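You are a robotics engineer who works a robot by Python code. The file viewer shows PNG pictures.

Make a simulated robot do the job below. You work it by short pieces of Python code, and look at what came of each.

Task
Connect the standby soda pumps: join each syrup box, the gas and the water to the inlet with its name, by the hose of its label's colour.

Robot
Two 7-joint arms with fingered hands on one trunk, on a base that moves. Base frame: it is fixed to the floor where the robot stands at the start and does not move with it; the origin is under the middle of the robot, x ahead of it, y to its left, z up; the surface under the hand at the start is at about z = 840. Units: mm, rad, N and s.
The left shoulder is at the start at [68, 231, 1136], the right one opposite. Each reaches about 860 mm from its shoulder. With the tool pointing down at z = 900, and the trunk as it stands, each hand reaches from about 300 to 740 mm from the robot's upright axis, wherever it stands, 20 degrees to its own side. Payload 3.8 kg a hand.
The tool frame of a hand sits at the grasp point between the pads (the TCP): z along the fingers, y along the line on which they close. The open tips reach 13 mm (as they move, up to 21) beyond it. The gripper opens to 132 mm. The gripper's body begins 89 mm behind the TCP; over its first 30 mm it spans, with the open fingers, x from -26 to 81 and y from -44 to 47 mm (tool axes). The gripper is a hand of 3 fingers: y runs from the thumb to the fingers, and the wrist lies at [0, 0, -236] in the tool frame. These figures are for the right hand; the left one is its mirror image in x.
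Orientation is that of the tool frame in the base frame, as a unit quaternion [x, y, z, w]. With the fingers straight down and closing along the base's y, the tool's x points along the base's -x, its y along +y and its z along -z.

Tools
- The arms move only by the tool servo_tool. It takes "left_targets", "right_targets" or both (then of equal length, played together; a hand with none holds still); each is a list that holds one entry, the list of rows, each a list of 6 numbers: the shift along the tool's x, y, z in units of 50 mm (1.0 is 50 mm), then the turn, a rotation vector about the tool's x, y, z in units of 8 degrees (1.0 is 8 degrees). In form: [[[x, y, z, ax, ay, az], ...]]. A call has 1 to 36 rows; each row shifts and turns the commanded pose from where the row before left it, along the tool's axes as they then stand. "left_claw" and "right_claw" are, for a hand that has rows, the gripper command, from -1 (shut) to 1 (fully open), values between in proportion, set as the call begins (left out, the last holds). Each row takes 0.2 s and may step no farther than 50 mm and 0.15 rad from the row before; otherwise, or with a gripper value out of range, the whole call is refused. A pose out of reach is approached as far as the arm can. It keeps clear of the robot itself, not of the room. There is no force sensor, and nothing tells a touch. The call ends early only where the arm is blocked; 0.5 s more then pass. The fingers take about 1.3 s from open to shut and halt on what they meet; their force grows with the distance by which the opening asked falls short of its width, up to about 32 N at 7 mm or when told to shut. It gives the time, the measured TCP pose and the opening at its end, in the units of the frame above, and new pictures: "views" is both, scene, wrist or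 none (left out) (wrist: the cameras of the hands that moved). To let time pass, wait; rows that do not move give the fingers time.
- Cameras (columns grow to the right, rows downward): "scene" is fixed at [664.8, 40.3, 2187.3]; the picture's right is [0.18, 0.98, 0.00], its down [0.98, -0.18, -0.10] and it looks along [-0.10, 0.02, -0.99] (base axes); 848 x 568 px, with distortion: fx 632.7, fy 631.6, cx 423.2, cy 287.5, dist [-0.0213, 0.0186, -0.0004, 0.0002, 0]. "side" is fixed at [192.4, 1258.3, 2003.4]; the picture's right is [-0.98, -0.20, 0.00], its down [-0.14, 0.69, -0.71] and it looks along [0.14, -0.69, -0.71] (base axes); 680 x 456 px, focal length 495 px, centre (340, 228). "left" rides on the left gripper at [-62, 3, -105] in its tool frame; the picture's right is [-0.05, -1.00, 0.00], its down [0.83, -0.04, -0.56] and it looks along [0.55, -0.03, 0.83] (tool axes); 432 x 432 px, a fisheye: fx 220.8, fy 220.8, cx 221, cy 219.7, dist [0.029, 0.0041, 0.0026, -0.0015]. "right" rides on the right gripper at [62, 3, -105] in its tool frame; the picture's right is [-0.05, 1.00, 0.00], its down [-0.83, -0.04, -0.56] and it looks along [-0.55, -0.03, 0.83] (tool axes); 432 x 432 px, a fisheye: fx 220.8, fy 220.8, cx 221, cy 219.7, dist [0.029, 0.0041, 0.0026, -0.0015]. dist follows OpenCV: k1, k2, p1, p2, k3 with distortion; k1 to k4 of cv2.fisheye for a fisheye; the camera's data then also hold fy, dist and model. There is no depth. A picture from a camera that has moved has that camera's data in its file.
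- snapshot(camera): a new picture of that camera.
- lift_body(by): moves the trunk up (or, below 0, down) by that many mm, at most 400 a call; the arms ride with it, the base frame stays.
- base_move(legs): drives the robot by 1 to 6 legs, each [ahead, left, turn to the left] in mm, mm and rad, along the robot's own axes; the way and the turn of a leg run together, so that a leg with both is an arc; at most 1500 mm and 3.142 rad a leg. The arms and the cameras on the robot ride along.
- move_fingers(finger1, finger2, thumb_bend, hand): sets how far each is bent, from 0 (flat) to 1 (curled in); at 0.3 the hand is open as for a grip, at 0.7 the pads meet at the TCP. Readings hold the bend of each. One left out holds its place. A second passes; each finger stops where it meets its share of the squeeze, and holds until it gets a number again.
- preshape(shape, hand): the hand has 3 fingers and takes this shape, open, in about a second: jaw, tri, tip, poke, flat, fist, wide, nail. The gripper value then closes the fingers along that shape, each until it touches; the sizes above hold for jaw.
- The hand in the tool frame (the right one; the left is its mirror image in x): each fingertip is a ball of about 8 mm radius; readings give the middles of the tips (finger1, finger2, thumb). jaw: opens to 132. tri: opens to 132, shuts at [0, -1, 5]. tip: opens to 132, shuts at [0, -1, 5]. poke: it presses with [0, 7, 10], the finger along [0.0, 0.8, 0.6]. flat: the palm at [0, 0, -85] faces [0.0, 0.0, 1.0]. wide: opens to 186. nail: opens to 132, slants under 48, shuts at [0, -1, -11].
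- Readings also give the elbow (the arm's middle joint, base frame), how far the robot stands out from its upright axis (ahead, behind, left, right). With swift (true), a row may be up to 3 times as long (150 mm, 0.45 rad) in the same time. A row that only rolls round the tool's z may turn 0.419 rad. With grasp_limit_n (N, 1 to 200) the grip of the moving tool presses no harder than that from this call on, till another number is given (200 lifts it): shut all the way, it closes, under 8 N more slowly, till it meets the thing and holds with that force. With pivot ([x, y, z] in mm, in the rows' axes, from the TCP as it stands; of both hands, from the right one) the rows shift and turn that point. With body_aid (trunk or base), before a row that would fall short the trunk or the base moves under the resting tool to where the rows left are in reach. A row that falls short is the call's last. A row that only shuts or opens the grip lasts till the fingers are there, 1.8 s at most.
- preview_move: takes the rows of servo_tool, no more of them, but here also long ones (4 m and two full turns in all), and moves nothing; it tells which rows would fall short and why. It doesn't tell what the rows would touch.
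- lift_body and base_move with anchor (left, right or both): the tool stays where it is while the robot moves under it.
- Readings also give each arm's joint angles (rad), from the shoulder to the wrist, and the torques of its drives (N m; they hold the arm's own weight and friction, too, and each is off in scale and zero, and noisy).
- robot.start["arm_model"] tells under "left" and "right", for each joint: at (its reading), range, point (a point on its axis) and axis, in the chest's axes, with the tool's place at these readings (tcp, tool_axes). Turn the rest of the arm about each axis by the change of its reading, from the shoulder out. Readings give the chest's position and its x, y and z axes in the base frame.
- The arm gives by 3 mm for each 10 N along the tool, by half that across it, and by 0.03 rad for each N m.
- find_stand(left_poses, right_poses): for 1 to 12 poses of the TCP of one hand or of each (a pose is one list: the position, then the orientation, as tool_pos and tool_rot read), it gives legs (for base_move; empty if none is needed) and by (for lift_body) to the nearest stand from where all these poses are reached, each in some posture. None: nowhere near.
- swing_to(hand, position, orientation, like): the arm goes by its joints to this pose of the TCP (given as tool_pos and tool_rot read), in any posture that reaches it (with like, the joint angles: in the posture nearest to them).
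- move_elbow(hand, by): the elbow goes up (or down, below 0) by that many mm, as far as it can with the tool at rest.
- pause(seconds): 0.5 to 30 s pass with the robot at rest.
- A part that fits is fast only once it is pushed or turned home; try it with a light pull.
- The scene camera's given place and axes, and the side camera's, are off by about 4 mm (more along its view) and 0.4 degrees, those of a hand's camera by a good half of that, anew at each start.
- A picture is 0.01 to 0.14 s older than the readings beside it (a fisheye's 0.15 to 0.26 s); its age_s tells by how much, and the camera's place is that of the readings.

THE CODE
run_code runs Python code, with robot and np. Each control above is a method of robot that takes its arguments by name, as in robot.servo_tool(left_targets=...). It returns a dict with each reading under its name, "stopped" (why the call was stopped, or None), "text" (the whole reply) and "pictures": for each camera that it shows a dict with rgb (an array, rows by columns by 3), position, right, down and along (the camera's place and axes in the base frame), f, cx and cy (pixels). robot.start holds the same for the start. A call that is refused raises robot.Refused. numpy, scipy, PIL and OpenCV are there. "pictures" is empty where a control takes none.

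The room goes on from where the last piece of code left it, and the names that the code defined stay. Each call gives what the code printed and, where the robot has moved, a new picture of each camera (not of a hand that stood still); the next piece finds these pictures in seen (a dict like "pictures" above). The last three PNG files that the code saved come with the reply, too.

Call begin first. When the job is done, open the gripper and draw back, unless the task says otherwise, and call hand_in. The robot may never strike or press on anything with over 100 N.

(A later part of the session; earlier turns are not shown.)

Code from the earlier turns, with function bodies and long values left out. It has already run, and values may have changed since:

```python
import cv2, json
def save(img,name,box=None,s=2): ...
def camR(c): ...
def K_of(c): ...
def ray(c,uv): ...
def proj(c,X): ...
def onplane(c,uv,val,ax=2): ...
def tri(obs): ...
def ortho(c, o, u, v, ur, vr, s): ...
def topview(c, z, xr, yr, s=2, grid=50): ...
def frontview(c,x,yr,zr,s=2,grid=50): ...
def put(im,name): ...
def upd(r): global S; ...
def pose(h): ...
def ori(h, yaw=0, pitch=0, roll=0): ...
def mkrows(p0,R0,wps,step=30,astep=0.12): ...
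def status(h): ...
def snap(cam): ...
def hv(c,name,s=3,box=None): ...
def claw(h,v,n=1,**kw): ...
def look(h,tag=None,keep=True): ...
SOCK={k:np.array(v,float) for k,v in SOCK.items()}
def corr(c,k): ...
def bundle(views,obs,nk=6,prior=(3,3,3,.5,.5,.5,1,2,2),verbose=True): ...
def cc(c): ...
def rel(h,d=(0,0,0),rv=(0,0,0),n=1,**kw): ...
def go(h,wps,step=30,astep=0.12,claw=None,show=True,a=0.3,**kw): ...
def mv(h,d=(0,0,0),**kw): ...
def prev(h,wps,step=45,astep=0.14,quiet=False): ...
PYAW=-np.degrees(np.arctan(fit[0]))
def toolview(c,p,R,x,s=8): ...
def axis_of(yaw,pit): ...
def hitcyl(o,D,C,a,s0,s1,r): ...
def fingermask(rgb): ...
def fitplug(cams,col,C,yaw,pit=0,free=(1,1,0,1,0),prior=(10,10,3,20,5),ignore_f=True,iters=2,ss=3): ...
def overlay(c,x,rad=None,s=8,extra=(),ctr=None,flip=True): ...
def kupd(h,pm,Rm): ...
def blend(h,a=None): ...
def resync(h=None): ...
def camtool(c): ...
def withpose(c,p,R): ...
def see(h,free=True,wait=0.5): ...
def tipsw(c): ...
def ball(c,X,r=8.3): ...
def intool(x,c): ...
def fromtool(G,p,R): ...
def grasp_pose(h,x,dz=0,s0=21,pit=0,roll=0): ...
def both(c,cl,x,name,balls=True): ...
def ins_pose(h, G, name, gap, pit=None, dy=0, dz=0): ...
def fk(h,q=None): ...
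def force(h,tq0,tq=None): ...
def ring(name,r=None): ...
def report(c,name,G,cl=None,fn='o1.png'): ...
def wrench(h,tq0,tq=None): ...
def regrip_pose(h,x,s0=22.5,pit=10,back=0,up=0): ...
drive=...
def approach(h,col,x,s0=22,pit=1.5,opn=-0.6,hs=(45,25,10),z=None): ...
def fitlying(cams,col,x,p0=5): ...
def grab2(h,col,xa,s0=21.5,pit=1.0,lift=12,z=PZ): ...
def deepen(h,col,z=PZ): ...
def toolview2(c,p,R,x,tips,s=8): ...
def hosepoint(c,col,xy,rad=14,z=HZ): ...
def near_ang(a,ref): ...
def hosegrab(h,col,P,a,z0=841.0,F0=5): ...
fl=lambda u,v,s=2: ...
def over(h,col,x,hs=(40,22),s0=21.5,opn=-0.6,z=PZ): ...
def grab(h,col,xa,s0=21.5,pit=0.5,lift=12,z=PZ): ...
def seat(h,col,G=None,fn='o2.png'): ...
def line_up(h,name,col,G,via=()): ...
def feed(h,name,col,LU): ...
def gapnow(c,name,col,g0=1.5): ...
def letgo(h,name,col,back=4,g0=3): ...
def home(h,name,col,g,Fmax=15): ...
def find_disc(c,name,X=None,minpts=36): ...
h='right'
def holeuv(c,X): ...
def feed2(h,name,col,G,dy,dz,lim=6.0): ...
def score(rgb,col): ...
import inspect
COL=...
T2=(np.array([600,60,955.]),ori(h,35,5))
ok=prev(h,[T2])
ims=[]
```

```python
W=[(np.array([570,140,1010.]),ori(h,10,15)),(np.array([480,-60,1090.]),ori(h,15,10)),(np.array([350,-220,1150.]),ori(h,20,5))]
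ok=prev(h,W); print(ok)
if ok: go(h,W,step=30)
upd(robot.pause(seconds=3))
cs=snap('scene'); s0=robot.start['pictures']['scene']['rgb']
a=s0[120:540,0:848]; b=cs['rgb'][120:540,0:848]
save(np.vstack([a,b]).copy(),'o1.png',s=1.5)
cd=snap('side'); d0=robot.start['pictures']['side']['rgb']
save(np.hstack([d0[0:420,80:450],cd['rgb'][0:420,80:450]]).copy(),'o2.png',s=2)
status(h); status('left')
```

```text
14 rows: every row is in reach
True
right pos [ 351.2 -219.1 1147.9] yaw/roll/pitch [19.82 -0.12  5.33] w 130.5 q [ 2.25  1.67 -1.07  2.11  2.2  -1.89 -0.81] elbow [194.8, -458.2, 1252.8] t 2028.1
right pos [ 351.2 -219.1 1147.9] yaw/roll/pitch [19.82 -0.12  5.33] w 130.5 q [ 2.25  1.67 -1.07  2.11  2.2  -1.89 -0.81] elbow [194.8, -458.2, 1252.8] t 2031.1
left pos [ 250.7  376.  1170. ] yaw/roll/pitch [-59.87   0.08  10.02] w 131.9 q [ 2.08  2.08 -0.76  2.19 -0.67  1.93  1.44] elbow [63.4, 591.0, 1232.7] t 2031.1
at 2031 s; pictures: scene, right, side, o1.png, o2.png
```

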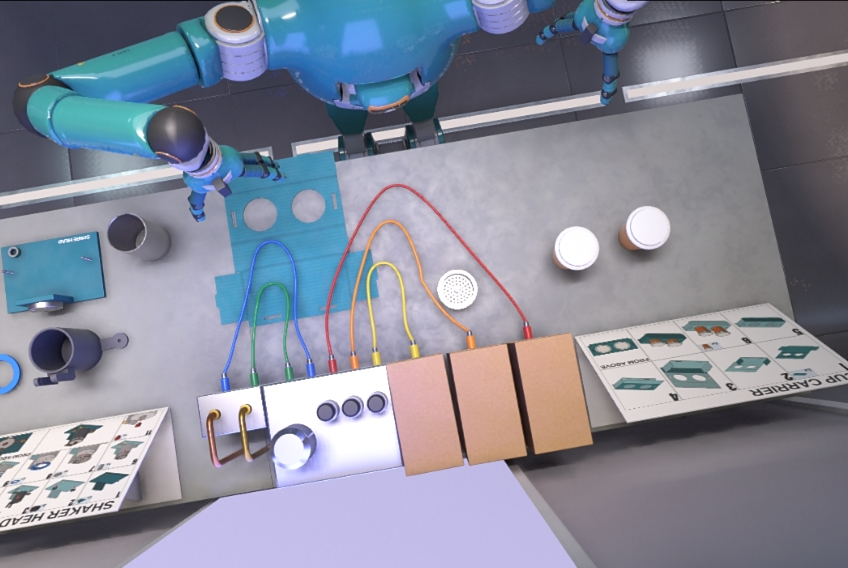

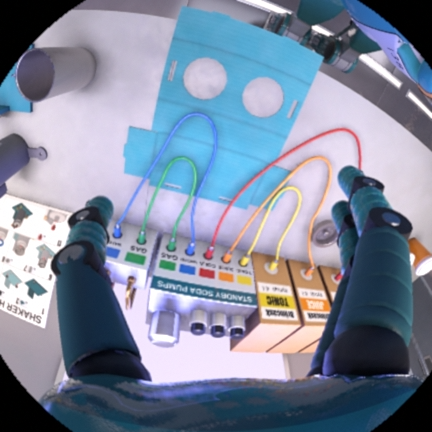

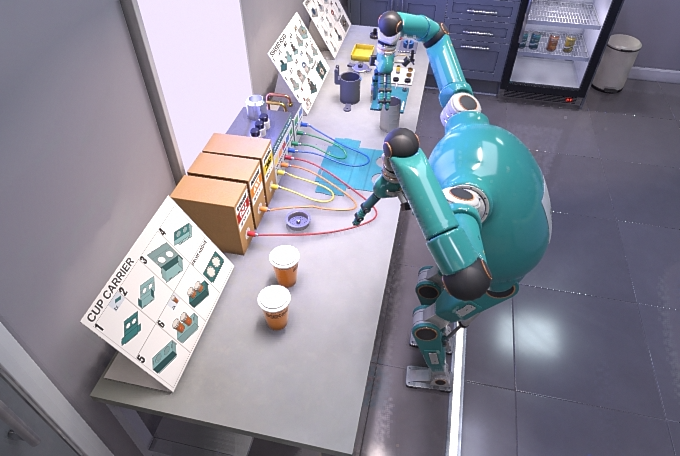

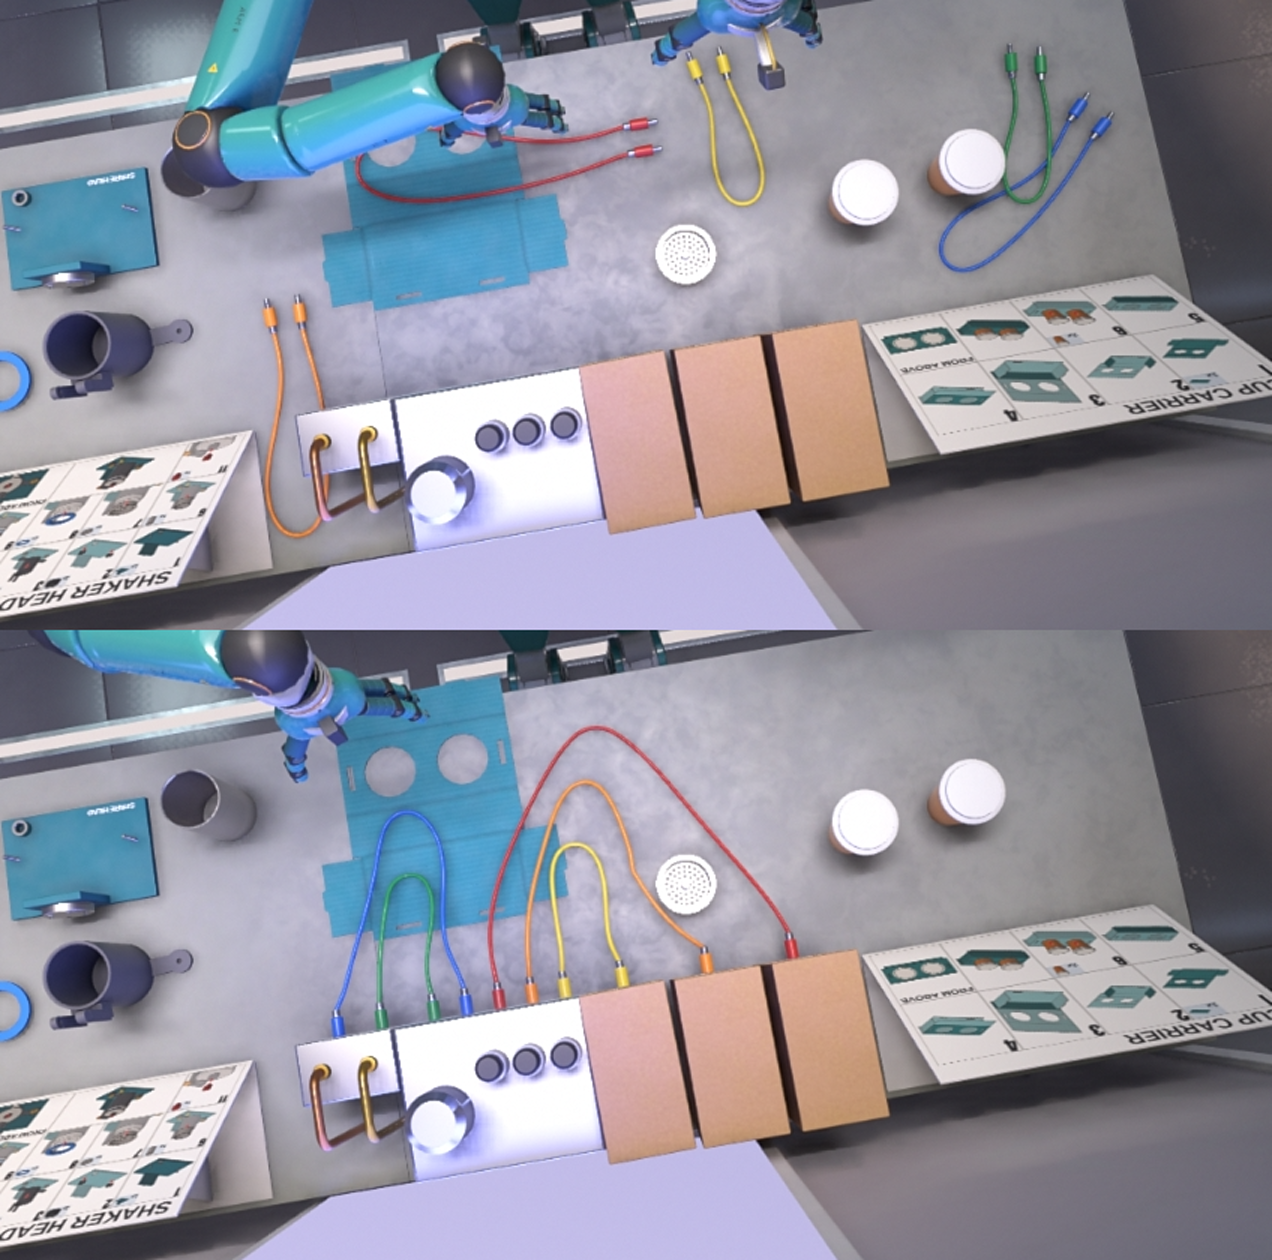

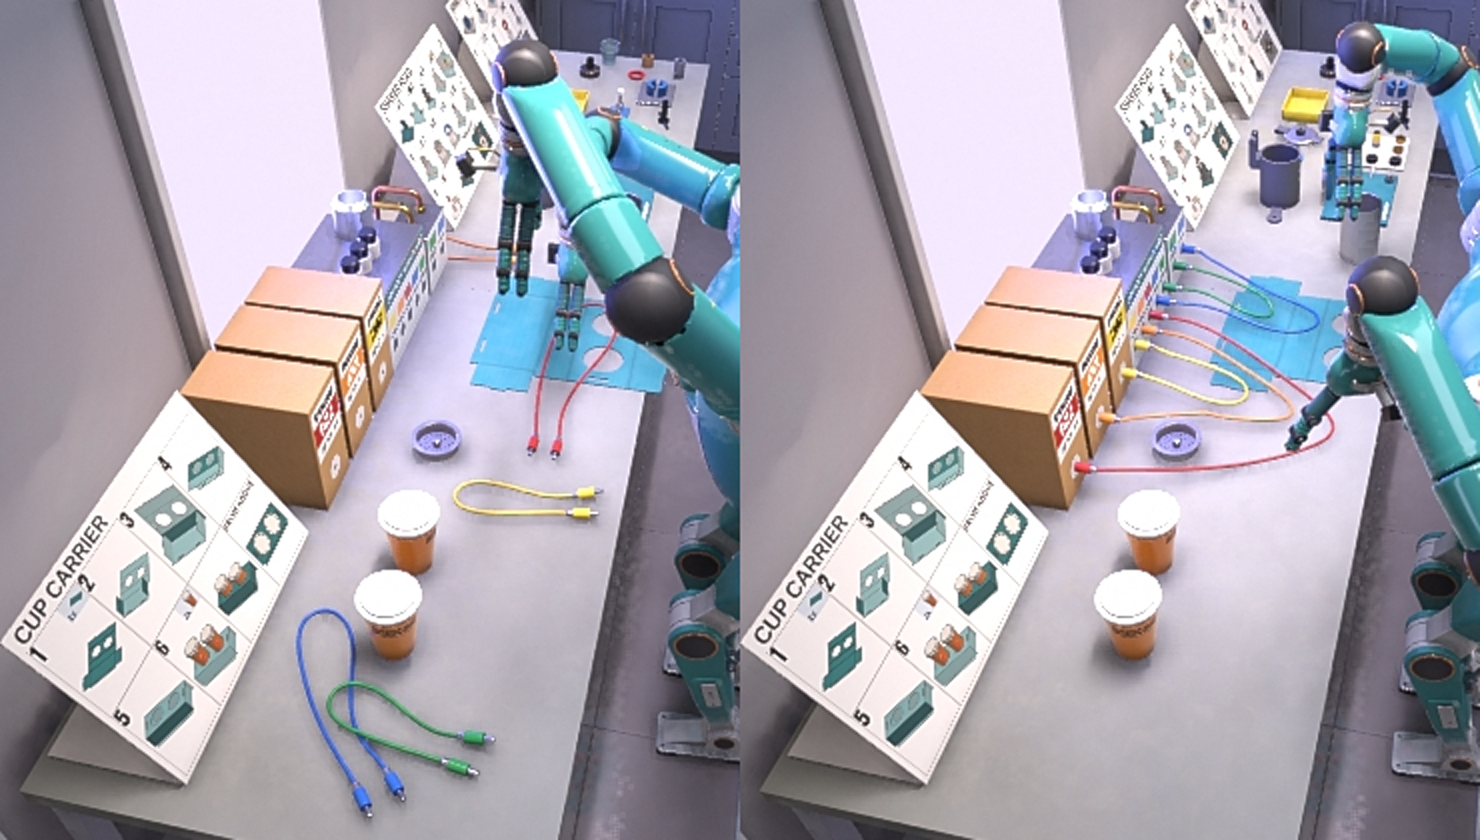

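Request:
hand_in()

```text
Handed in.
```

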